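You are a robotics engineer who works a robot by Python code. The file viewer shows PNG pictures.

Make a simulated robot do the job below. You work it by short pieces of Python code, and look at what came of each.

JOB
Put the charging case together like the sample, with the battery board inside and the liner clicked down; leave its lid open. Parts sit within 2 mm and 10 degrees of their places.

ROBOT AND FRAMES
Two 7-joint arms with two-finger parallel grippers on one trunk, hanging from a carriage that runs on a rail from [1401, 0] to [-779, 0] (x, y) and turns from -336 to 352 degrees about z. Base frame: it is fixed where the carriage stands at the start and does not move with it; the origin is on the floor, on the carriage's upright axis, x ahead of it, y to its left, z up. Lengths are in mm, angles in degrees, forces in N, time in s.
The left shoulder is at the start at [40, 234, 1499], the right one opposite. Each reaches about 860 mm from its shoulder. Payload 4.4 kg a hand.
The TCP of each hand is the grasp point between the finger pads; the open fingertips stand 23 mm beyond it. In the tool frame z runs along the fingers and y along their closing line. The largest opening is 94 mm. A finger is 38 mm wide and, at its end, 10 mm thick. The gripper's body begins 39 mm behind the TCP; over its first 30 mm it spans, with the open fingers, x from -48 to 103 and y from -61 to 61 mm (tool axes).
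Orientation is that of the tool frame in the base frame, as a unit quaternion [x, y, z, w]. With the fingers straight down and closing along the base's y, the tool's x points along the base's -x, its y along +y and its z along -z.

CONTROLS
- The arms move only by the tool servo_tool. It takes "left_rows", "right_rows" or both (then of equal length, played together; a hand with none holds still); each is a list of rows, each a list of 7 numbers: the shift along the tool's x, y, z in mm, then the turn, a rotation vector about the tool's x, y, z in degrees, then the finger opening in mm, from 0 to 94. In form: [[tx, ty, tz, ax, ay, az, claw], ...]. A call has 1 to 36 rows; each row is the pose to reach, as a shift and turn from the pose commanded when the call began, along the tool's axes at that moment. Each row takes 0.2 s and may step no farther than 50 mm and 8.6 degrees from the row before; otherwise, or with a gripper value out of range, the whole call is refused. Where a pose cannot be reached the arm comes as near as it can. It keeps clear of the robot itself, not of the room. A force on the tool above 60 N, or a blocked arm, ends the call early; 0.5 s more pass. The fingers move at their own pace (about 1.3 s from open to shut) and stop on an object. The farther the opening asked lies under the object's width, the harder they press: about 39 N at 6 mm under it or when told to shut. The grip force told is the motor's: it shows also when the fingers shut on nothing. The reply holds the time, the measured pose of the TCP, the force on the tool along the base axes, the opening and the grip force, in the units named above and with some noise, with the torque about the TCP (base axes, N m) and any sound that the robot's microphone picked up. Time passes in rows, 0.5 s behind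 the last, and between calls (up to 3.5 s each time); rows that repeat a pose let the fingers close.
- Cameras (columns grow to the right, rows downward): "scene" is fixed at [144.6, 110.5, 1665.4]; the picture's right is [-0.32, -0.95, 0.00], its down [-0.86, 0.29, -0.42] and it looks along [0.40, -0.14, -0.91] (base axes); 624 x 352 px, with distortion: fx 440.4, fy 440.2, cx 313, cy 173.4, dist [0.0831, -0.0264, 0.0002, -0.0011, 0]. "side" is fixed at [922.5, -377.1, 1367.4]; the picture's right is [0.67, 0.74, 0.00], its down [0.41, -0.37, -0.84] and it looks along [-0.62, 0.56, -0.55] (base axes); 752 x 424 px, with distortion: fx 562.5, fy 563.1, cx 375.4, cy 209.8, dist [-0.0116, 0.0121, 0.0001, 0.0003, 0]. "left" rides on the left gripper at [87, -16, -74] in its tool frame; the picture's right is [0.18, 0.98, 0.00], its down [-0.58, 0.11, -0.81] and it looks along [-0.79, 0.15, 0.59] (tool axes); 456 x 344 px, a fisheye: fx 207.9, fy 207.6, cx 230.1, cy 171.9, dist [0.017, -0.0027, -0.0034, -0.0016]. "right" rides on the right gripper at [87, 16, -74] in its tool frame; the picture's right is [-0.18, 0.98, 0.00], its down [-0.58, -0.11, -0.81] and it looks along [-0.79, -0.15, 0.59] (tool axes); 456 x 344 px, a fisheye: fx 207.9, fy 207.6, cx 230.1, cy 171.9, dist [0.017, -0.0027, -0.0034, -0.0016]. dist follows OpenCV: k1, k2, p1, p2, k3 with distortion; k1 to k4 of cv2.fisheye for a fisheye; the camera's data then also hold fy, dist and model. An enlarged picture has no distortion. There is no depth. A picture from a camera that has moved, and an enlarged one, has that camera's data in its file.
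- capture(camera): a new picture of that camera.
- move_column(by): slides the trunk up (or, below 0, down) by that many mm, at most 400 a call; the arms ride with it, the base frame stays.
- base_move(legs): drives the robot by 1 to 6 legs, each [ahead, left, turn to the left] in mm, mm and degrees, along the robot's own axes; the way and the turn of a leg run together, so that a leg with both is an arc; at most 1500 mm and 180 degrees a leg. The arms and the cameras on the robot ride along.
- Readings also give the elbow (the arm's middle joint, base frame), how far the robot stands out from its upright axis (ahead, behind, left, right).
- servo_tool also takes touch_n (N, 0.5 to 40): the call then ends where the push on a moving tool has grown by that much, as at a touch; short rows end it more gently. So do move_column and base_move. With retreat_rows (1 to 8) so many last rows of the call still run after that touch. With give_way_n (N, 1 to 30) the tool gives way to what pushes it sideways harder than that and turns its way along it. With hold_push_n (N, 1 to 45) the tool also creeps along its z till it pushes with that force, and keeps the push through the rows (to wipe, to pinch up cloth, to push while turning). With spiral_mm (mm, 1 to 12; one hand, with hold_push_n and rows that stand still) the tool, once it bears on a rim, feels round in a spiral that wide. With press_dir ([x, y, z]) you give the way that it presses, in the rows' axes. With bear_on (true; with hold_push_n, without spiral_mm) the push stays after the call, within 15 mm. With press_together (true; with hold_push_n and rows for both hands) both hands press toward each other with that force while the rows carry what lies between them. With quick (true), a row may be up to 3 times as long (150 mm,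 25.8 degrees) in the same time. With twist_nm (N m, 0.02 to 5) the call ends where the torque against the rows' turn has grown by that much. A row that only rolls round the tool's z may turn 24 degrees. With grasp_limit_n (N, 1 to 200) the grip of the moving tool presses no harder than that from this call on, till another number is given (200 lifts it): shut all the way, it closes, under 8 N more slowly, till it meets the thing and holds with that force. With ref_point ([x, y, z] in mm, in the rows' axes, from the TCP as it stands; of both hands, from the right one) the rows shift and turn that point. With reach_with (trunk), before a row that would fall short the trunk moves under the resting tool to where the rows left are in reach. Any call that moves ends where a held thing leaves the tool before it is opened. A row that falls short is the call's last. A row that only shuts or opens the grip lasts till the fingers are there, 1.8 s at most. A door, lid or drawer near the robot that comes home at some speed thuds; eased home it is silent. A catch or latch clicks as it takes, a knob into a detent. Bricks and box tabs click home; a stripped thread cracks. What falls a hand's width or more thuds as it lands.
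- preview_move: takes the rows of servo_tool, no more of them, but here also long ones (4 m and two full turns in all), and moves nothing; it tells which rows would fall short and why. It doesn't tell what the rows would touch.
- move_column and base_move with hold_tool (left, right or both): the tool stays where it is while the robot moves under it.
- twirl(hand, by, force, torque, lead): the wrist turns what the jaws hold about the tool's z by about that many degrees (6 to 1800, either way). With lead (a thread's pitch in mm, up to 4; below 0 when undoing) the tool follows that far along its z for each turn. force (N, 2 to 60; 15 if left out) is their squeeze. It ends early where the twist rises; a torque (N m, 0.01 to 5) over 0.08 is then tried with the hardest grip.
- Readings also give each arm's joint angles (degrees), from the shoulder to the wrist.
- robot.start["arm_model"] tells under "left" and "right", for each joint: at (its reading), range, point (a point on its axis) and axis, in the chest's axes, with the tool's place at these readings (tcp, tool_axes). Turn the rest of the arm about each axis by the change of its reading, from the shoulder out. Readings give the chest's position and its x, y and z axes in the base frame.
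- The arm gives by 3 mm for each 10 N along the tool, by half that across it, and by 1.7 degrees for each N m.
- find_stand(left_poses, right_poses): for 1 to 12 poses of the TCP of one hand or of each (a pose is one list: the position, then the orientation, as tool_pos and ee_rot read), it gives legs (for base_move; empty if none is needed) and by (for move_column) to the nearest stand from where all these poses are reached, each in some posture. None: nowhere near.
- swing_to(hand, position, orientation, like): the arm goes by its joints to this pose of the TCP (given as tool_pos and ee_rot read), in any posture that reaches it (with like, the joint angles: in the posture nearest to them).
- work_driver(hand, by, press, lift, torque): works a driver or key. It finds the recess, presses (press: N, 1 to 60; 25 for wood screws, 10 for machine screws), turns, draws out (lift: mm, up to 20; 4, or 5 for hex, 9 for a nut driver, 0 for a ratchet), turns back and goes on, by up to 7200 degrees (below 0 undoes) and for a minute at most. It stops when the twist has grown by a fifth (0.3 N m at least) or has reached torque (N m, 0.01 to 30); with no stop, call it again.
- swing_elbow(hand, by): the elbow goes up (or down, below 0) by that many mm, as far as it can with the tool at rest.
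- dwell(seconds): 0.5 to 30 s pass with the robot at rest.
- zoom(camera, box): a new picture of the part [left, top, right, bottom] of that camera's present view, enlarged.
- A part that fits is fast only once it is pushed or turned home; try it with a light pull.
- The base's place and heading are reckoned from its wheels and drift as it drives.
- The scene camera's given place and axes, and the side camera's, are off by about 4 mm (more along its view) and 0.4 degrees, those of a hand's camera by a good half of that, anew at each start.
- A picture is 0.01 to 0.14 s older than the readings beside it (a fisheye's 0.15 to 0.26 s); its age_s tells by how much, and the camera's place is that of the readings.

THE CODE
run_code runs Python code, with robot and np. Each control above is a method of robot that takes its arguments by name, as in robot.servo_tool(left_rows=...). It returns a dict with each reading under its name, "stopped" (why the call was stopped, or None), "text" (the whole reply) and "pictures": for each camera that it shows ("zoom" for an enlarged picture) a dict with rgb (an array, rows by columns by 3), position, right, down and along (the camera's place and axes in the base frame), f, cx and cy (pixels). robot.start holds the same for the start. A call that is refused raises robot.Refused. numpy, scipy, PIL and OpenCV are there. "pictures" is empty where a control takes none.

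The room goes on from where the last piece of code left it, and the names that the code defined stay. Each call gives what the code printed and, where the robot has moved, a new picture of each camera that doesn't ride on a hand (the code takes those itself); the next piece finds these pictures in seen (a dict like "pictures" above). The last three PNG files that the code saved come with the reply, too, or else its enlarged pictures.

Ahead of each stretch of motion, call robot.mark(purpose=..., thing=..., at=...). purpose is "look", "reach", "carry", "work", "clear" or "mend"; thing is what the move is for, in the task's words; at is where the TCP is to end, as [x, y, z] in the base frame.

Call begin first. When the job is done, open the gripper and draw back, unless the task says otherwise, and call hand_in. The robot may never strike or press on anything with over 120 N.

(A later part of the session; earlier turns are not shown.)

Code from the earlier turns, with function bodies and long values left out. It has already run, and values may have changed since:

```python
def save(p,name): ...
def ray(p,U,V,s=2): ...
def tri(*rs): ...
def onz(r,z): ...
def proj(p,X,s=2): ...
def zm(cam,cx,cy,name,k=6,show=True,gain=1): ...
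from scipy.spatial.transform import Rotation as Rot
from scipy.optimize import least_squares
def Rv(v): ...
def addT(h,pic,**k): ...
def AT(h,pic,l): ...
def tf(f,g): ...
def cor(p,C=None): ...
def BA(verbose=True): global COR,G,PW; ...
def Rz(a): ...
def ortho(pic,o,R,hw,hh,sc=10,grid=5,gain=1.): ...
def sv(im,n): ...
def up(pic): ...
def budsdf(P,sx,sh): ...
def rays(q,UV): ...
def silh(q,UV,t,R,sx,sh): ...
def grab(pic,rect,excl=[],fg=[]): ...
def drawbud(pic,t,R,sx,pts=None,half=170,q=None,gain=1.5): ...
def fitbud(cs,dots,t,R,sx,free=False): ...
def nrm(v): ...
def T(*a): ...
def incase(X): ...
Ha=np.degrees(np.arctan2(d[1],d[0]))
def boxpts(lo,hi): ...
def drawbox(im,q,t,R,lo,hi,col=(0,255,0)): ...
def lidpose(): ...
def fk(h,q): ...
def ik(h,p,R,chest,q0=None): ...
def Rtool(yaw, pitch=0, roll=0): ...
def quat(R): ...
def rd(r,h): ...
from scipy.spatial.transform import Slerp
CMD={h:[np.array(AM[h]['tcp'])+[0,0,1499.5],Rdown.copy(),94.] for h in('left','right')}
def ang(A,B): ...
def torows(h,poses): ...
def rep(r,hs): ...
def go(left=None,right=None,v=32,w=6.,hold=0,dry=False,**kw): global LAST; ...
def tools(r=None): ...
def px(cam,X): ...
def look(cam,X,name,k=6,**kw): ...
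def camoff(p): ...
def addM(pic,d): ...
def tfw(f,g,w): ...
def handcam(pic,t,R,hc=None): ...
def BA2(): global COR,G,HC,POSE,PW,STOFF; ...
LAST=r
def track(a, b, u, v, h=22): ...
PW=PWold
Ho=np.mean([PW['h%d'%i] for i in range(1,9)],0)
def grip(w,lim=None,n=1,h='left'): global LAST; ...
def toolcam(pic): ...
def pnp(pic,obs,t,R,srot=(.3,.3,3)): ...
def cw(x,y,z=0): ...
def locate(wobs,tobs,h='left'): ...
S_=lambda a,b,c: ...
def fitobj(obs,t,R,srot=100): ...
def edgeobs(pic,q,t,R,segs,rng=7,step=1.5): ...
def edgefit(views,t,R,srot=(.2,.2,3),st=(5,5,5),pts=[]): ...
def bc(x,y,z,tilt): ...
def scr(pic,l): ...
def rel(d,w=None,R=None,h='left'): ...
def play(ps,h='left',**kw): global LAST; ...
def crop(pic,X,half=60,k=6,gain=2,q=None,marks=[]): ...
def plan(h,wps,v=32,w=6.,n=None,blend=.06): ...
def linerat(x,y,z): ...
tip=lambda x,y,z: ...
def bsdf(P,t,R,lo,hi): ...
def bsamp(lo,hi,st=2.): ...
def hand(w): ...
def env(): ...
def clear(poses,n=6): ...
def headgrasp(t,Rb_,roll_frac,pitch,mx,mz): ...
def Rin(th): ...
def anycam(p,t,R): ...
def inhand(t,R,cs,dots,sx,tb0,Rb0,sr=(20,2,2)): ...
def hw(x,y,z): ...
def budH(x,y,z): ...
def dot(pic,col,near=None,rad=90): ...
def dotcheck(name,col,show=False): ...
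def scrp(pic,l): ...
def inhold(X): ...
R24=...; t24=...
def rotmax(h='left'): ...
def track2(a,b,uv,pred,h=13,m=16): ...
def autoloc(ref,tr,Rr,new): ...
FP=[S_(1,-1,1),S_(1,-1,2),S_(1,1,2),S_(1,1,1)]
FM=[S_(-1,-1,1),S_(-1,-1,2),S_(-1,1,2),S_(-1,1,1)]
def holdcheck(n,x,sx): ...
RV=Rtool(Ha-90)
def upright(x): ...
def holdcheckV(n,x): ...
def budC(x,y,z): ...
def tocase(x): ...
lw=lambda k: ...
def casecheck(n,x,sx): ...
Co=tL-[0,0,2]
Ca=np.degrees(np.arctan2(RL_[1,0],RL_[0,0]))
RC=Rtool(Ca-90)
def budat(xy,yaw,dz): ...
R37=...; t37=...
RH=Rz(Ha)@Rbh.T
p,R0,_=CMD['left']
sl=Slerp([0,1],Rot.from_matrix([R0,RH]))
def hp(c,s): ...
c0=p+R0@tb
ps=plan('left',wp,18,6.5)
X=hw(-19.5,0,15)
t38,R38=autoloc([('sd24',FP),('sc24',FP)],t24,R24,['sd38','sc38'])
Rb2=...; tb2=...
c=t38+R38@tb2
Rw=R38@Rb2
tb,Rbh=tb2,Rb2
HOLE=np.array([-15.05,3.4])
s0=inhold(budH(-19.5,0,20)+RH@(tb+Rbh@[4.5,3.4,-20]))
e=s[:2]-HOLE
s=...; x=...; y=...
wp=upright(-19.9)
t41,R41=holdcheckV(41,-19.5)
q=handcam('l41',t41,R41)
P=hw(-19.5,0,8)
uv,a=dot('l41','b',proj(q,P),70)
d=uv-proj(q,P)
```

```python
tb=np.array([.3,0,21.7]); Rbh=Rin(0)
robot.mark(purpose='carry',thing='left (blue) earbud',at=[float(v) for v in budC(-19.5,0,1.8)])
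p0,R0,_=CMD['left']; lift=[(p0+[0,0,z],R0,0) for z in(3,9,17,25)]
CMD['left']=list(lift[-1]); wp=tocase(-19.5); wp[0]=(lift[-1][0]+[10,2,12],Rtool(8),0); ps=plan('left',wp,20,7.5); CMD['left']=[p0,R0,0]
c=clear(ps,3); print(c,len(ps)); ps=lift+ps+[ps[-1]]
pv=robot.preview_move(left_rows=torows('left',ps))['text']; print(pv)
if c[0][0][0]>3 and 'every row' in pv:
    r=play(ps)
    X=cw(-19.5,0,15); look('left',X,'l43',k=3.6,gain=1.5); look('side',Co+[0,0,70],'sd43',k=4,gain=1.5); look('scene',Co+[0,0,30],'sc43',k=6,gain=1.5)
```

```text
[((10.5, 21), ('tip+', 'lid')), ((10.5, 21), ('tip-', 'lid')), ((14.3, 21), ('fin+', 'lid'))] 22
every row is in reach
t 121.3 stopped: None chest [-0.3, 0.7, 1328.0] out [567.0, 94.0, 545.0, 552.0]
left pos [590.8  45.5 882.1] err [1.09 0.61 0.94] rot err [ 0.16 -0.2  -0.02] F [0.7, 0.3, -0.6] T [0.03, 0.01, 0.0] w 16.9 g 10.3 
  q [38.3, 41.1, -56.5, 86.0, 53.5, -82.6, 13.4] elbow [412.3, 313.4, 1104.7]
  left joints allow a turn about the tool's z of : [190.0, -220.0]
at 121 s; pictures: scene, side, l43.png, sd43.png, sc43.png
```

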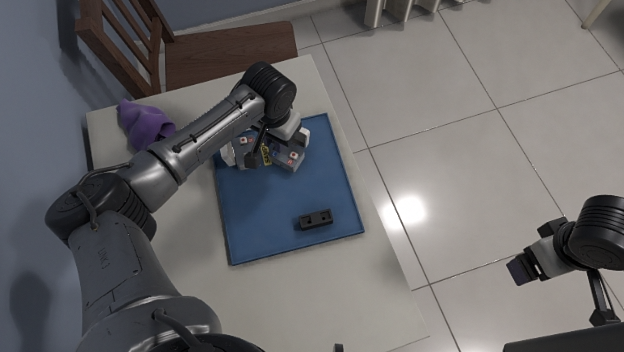

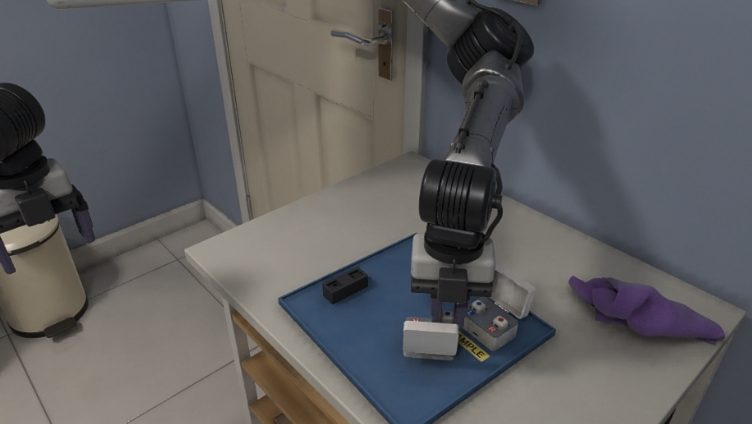

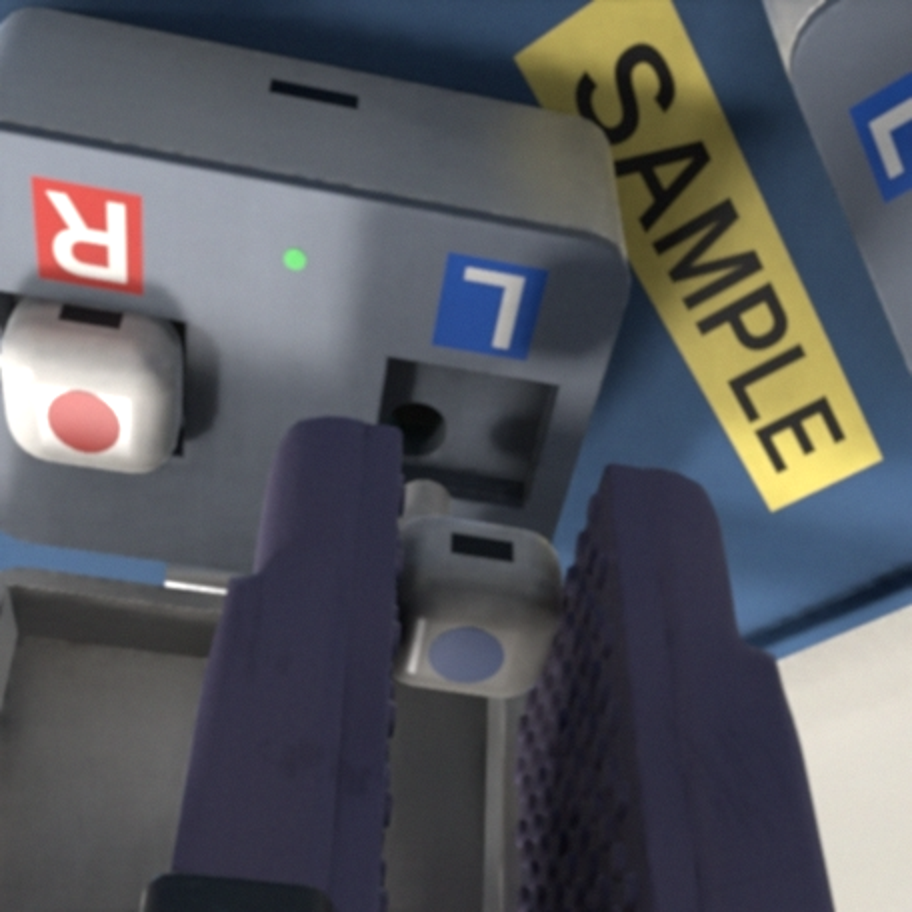

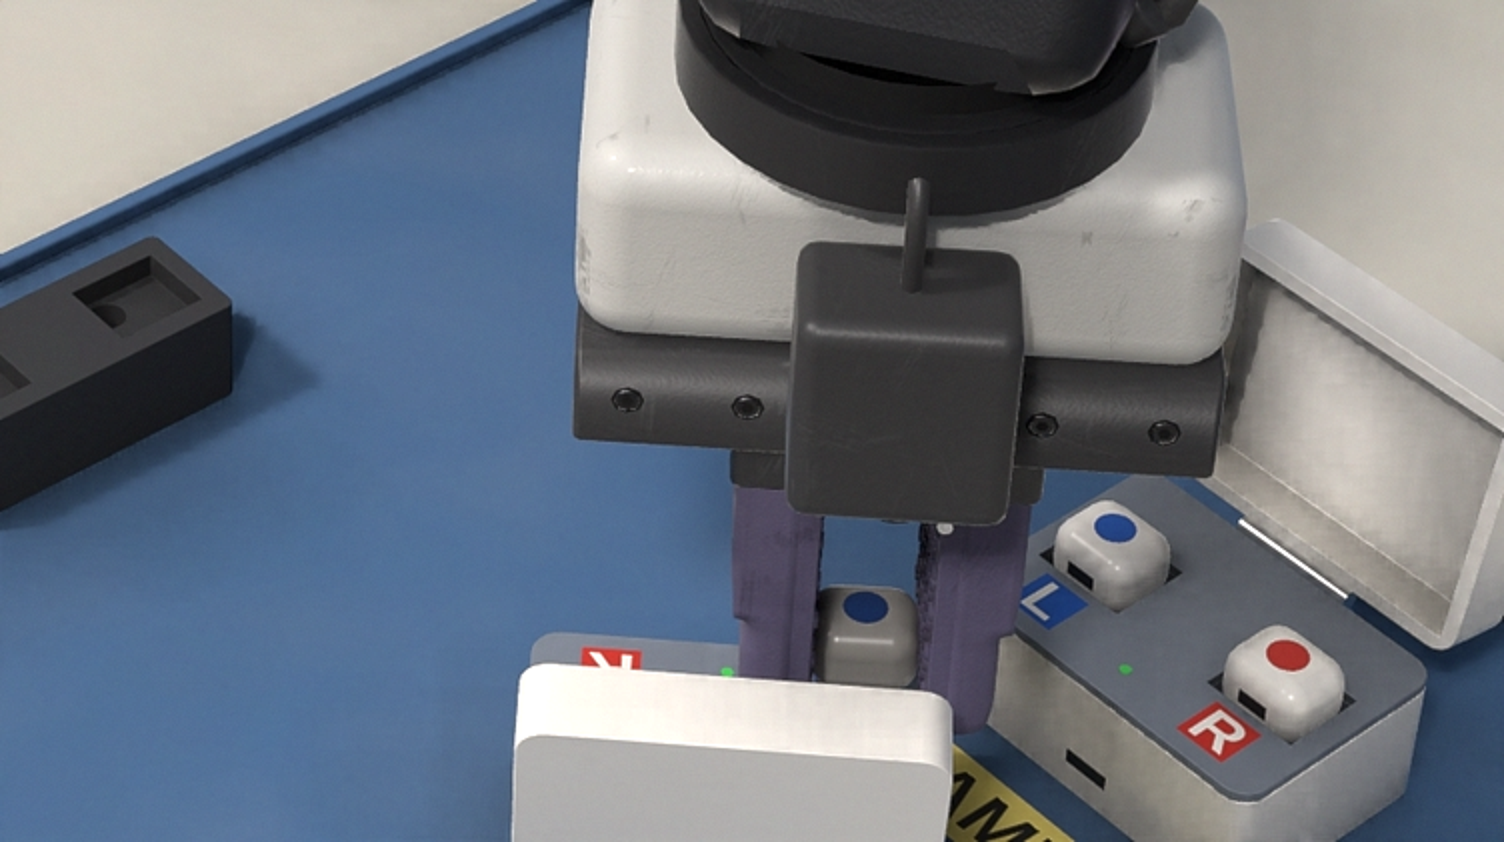

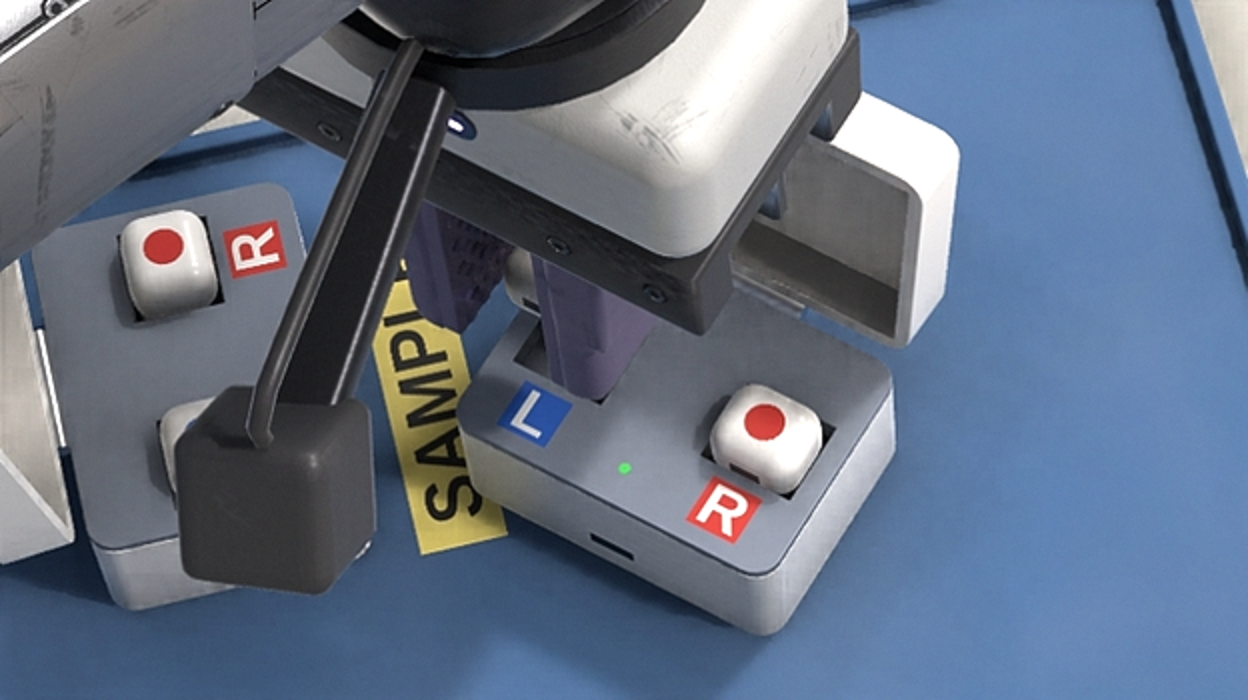

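```python
t43,R43=locate([('l43',lw(k),uv) for k,uv in dict(led_l=(295,260),lR3=(186,322),lR4=(184,456),lL2=(387,357),lL3=(560,386),lL4=(524,507)).items()]+[('l43',PW['lab1'],(883,460))],scr('sd43',[(627,400),(747,407),(1042,425),(1164,433)])+scrp('sc43',[(654,293),(559,245),(329,130)]))
tb2,Rb2=inhand(t43,R43,[('l43',[(410,483),(425,479),(442,486),(449,503),(480,521),(520,528),(550,545),(430,690),(490,697)])],[('l43',466,654),('sd43',865,607)],1,tb,Rbh,sr=(5,3,2))
c=t43+R43@tb2; Rw=R43@Rb2; s=incase(c+Rw@[4.5,3.4,-20])-[0,0,2]
print('head',incase(c)-[0,0,2],'stem tip',s,np.degrees(Rot.from_matrix(Rz(Ca).T@Rw).as_rotvec()))
hole=incase(onz(ray(handcam('l43',t43,R43),414,429),Co[2]-3)); print('hole',hole)
HOLE=np.array([-14.95,3.4]); te=Rz(Ca).T@(t43-CMD['left'][0])
x,y=np.array([-19.5,0])-(s[:2]-HOLE-.5*te[:2]); print(x,y); assert np.hypot(x+19.5,y)<2
def casecheck(n,x,sx):
    X=cw(x,0,8); look('left',X,'l%d'%n,k=3.6,gain=1.5); look('side',Co+[0,0,60],'sd%d'%n,k=4,show=False); look('scene',Co+[0,0,30],'sc%d'%n,k=6,gain=1.5)
    t,R=autoloc([('sd43',FM),('sc43',FP[:3])],t43,R43,['sd%d'%n,'sc%d'%n]); c=t+R@tb2; s=incase(c+R@Rb2@[4.5*sx,3.4,-20])-[0,0,2]; print('head',incase(c)-[0,0,2],'stem tip',s); return s
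r=play([(budC(x,y,z),RC,0) for z in[24.3,22,19.8,18.3,17.6,17.5]])
s=casecheck(44,-19.5,1); e=s[:2]-HOLE; dz=s[2]+2.5
if np.linalg.norm(e)<1.3:
    x,y=np.array([x,y])-.6*e
    r=play([(budC(x,y,z-dz),RC,0) for z in[16.8,16,15.1,14.1,12.8,11,9,7,5.2,3.8,2.9,2.4]],touch_n=4)
    s=casecheck(45,-19.5,1)
```

```text
res [-0.8  0.1 -0.2  0.2  0.1 -0.1 -0.1 -0.2 -0.8 -0.   0.6  1.2  0.1  0.2 -0.4 -1.6  0.1 -0.8 -0.3  0.4  0.2  0.5  1.  -1.2  0.1 -0.7  0.7  0.7  0.2  1.1 -0.6
 -3.6 -0.7  0.2]
tool [590.65  45.19 881.48] minus cmd [0.94 0.3  0.32] rot [-0.38 -0.3   0.01]
res [-0.9  0.6  0.6 -0.6  1.3  0.6  0.1  2.   1.6 -0.5  1.5 -1.3  0.9 -1.  -1.4  0.2  0.5 -0.3  0.1  0.   0.2] 
x [ 0.46  0.15 -0.5   0.26  0.15  0.48]
head [-20.54   0.14  26.82] stem tip [-16.11   3.84   6.86] [0.75 0.11 0.49]
hole [-14.82   3.49  -3.  ]
-18.79382532852198 -0.2297035861157911
t 122.6 stopped: None chest [-0.3, 0.5, 1328.0] out [567.0, 94.0, 541.0, 552.0]
left pos [590.5  44.5 873.4] err [ 1.47 -0.09  0.74] rot err [ 0.16 -0.2  -0.02] F [0.4, -0.1, 0.0] T [0.02, 0.02, -0.04] w 16.9 g 10.1 
  q [37.9, 40.5, -56.7, 84.9, 53.0, -81.7, 13.1] elbow [413.3, 312.3, 1099.0]
  left joints allow a turn about the tool's z of : [190.0, -220.0]
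n 6
res [-0.1  0.5 -0.1  0.4 -0.2 -0.3 -0.3 -0.4 -0.4 -0.4 -0.1 -0.1 -0.3  1.7 -0.2 -0.7  0.2 -0. ]
tool [589.85  44.74 873.21] minus cmd [0.82 0.15 0.56] rot [ 0.07 -0.17 -0.03]
head [-19.71  -0.22  18.56] stem tip [-15.35   3.33  -1.45]
t 125.4 stopped: None chest [-0.2, 0.6, 1328.1] out [566.0, 94.0, 536.0, 552.0]
left pos [589.1  45.1 856.9] err [0.22 0.7  0.4 ] rot err [ 0.16 -0.2  -0.02] F [0.1, -1.3, 0.4] T [-0.04, 0.03, 0.01] w 16.9 g 10.5 
  q [37.1, 39.6, -57.1, 82.7, 52.2, -79.9, 12.3] elbow [408.9, 304.5, 1094.4]
  left joints allow a turn about the tool's z of : [190.0, -220.0]
n 7
res [ 0.   0.5 -0.2  0.3 -0.1 -0.3  0.  -0.4  0.4  0.4 -0.5 -0.3  0.  -0.2  0.3  1.   0.1 -0.5  0.4 -0.2]
tool [589.    44.64 856.96] minus cmd [0.12 0.24 0.45] rot [ 0.08 -0.13 -0.05]
head [-19.01  -0.73   2.3 ] stem tip [-14.64   2.81 -17.7 ]
at 125 s; pictures: scene, side, sc44.png, l45.png, sc45.png
```

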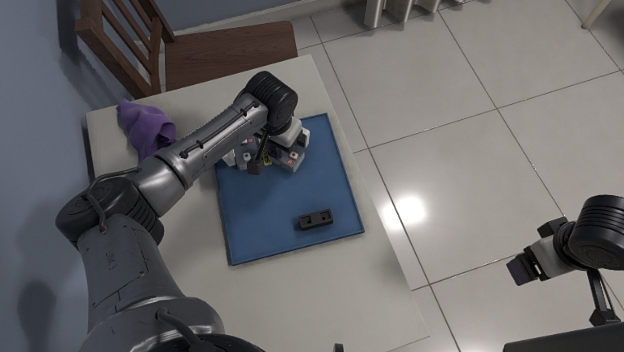

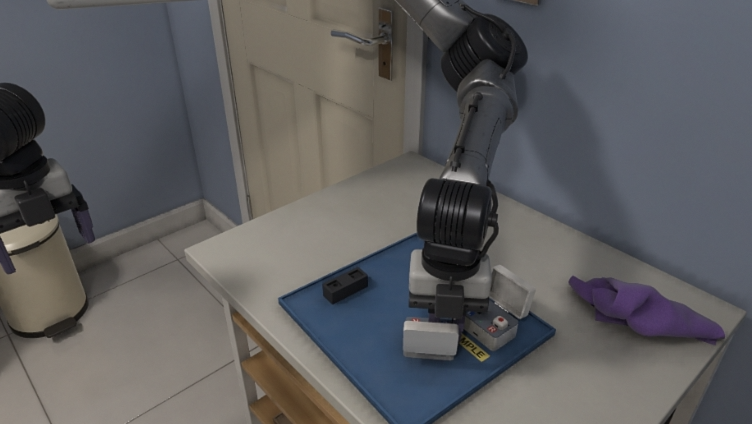

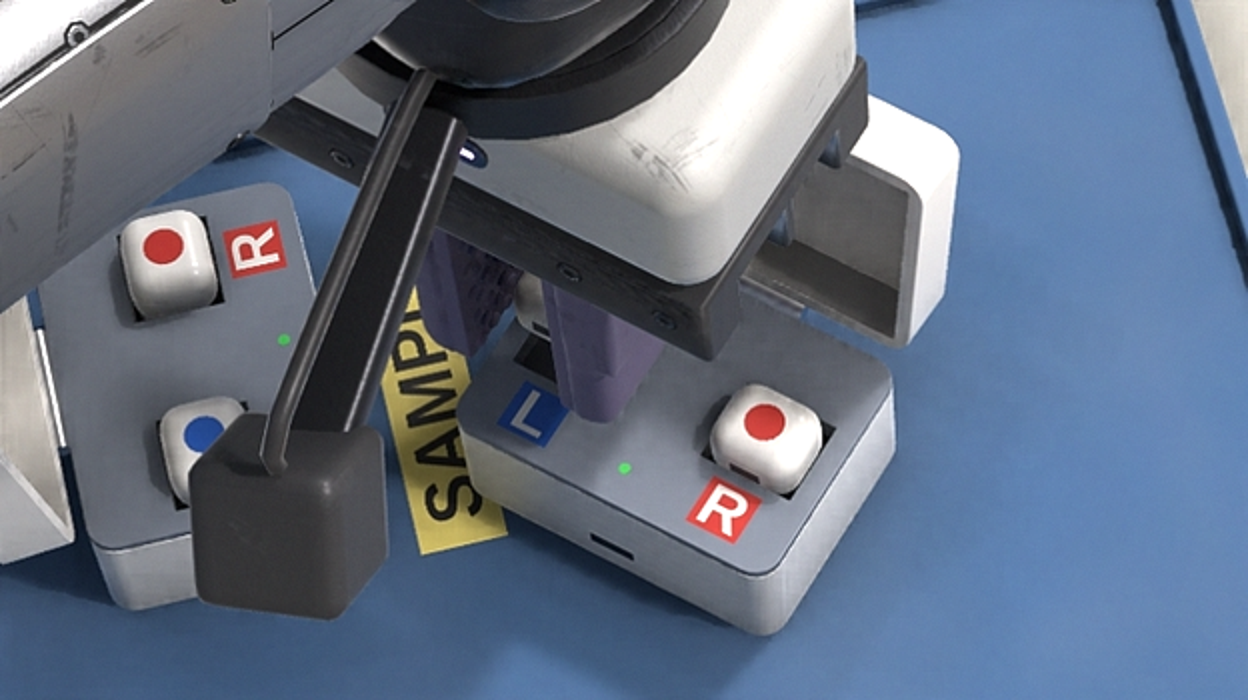

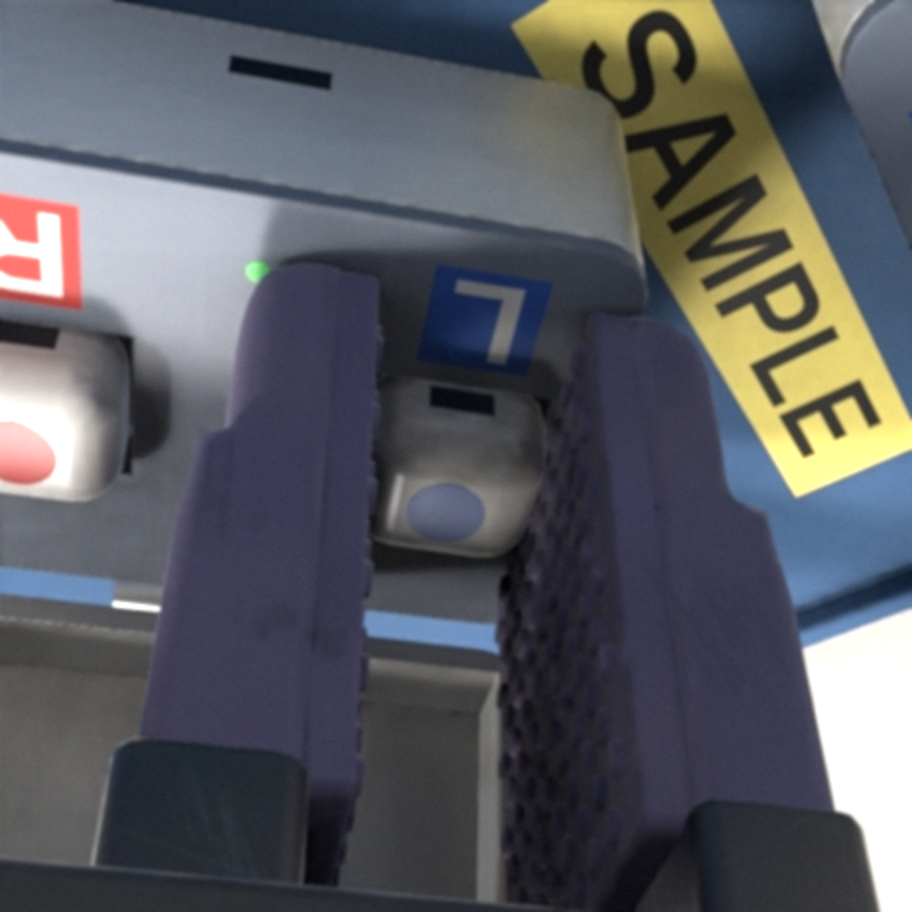

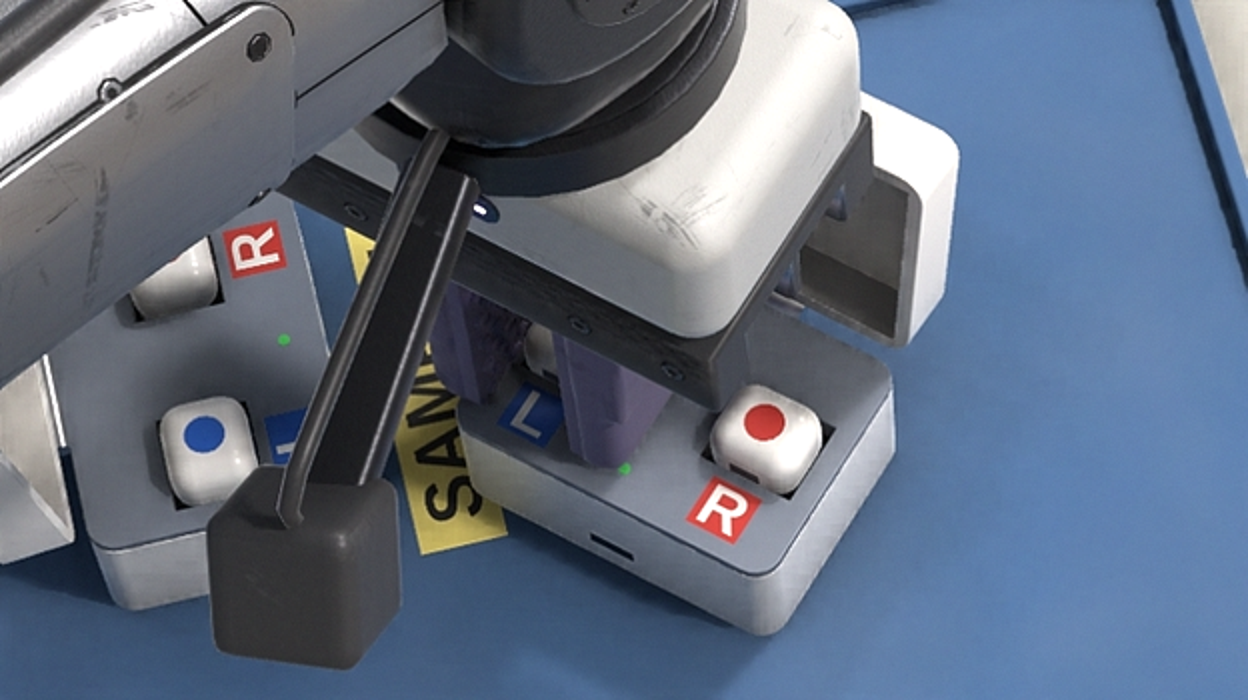

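```python
robot.mark(purpose='clear',thing='charging case',at=[540,10,975])
grip(24)
p=CMD['left'][0]; wp=[(p+[-2,2,35],RC,24),(p+[-14,-2,70],RC,40),([540,10,975],RC,70)]
c=clear(plan('left',wp,22)[1:],3); print(c)
r=go(left=wp,v=22)
look('left',Co+[10,25,0],'l46',k=3.4,gain=1.3); look('side',Co+[15,30,10],'sd46',k=4.5,gain=1.3); look('scene',Co+[18,25,0],'sc46',k=6,gain=1.3)
```

```text
t 126.1 stopped: None chest [-0.2, 0.6, 1328.0] out [567.0, 94.0, 536.0, 552.0]
left pos [589.2  45.2 857. ] err [0.32 0.8  0.5 ] rot err [ 0.16 -0.2  -0.02] F [-0.3, 0.3, 0.0] T [0.02, 0.01, -0.01] w 23.7 g 0.0 
  q [37.1, 39.6, -57.1, 82.7, 52.2, -79.9, 12.3] elbow [408.9, 304.5, 1094.4]
  left_mean force : [-0.02, 0.14, 0.95]
  right_mean force : [-0.05, -0.26, 0.22]
  left joints allow a turn about the tool's z of : [190.0, -220.0]
[((13.2, 0), ('tip+', 'lid')), ((13.2, 0), ('tip-', 'lid')), ((17.0, 0), ('fin+', 'lid'))]
t 128.4 stopped: None chest [0.1, -0.6, 1329.9] out [541.0, 94.0, 550.0, 552.0]
left pos [542.   10.2 975.7] err [2.  0.2 0.7] rot err [ 0.31 -0.14 -0.02] F [-0.2, -0.6, 0.2] T [0.0, -0.02, 0.05] w 70.0 g 0.0 
  q [42.2, 42.2, -55.4, 103.1, 56.9, -95.8, 26.1] elbow [426.8, 315.3, 1123.9]
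  left joints allow a turn about the tool's z of : [210.0, -160.0]
at 128 s; pictures: scene, side, l46.png, sd46.png, sc46.png
```

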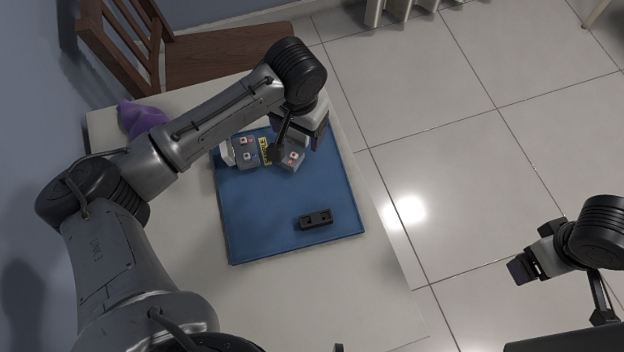

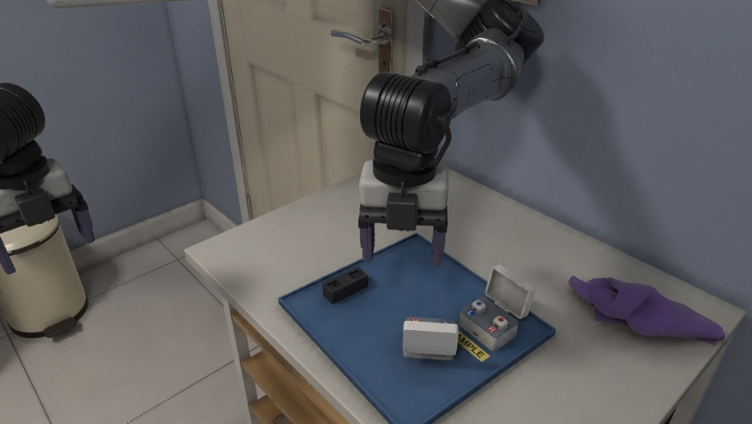

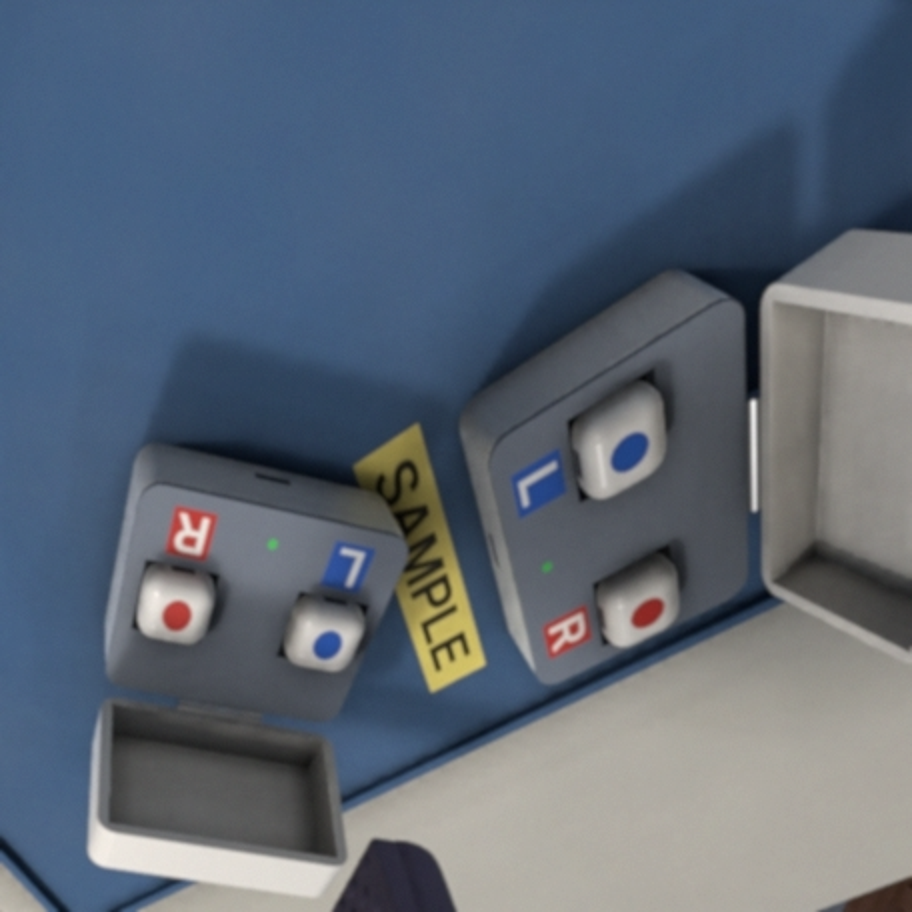

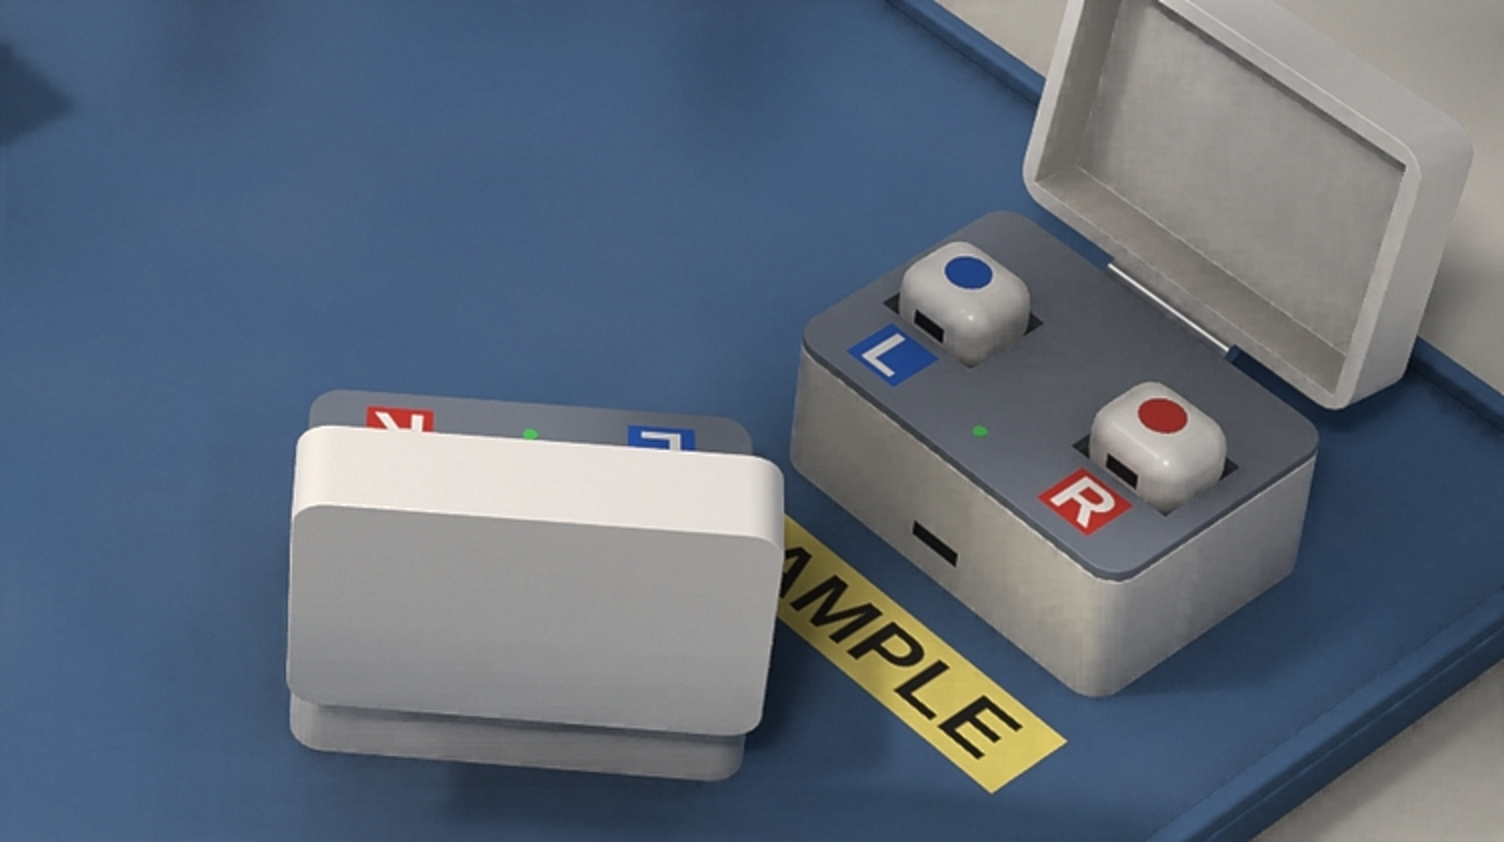

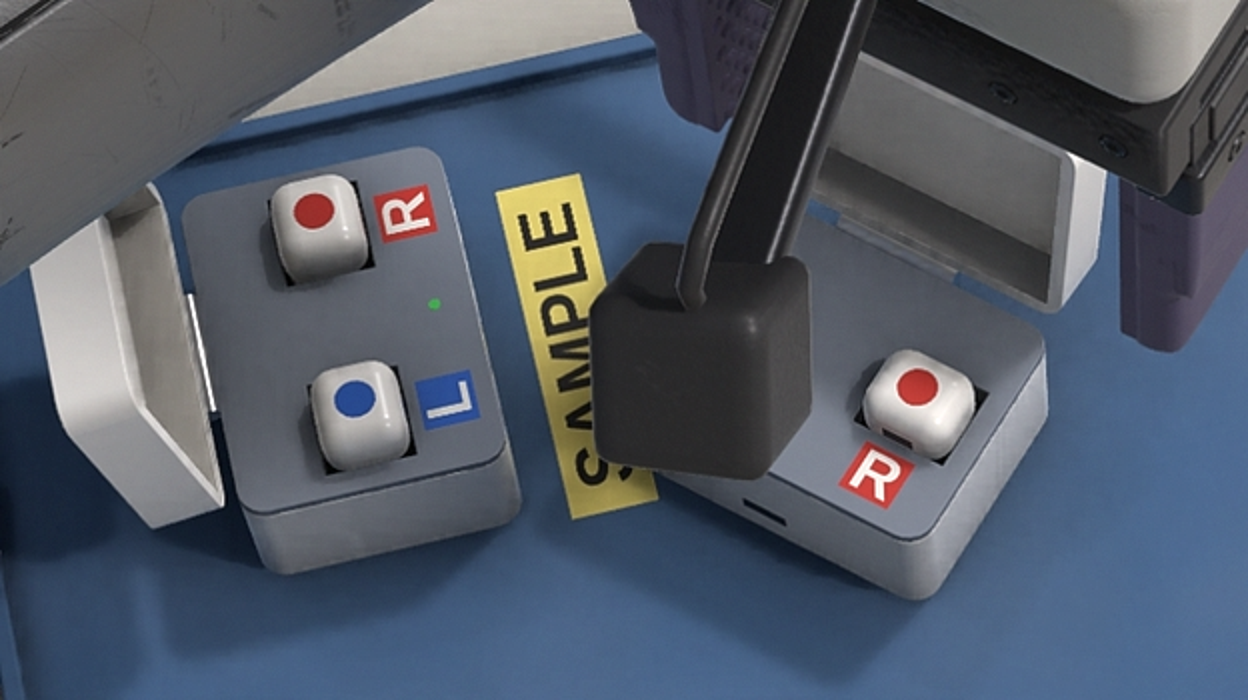

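```python
t,R=rd(LAST,'left'); ob=[(lw('led_l'),(272,544.5))]+[(PW[k],uv) for k,uv in dict(led_s=(547,567),lab3=(418,423),lab1=(487,664),lab2=(432,693),blue_s=(630,452),red_s=(648,612)).items()]+[(lw('lR3'),(219,574)),(lw('lR1'),(131,628)),(lw('lL1'),(277,656))]
s=least_squares(lambda x: np.concatenate([proj(handcam('l46',t+x[:3],Rv(x[3:])@R),X)-uv for X,uv in ob]),np.zeros(6)); print(s.fun.round(1)); q=handcam('l46',t+s.x[:3],Rv(s.x[3:])@R)
for n,uv in(('red',(177,615)),('blue',(327,645))): print(n,incase(onz(ray(q,*uv),Co[2]+10.1)))
print('red 3d',incase(tri(ray(q,177,615),ray(cor('sc46'),917,386))[0]),'liner led z',lw('led_l')[2],'sample',PW['led_s'][2],PW['red_s'][2]-Co[2])
look('left',Co+[0,0,3],'l47',k=6,gain=1.5)
```

```text
[ 0.3 -0.1  0.1 -0.3 -0.2 -1.  -0.3  0.5  0.1 -0.3 -0.8 -0.6  0.4  1.3  0.4  0.5  0.3  0.2 -0.1 -0. ]
red [19.37 -0.64 10.1 ]
blue [-19.26  -0.46  10.1 ]
red 3d [19.08  0.27  8.54] liner led z 833.7584144483121 sample 833.9379561979108 10.531866381070472
at 128 s; pictures: l47.png
```

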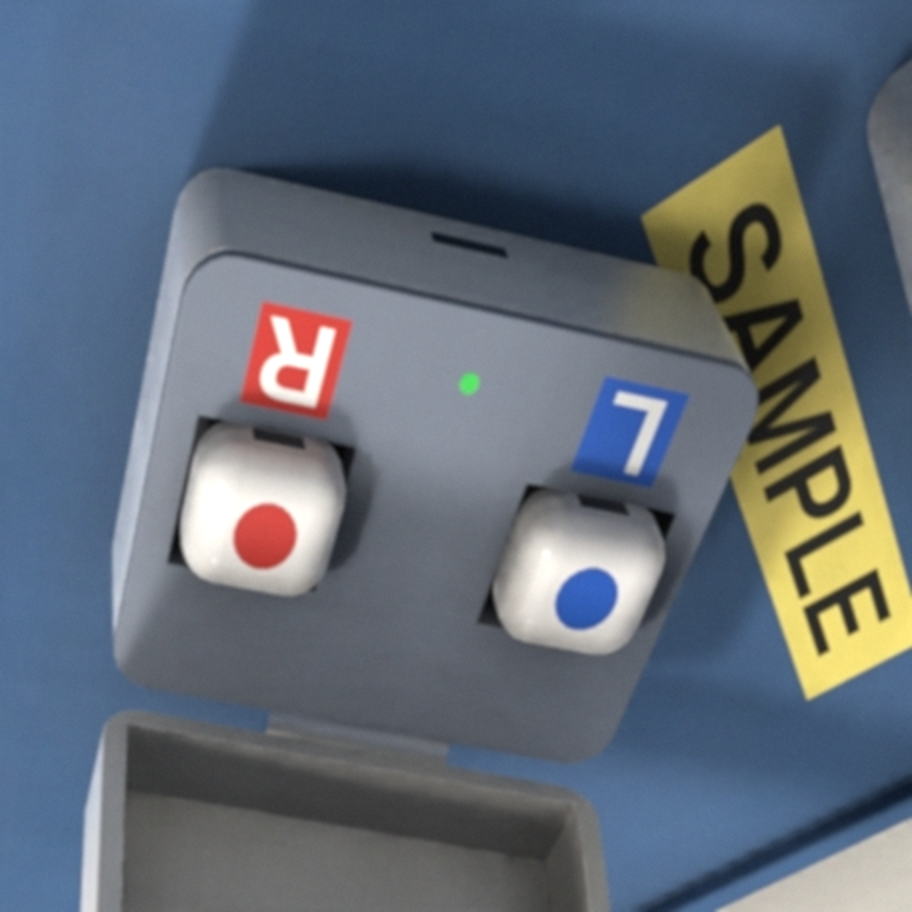

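Request:
hand_in()

```text
Handed in.
```

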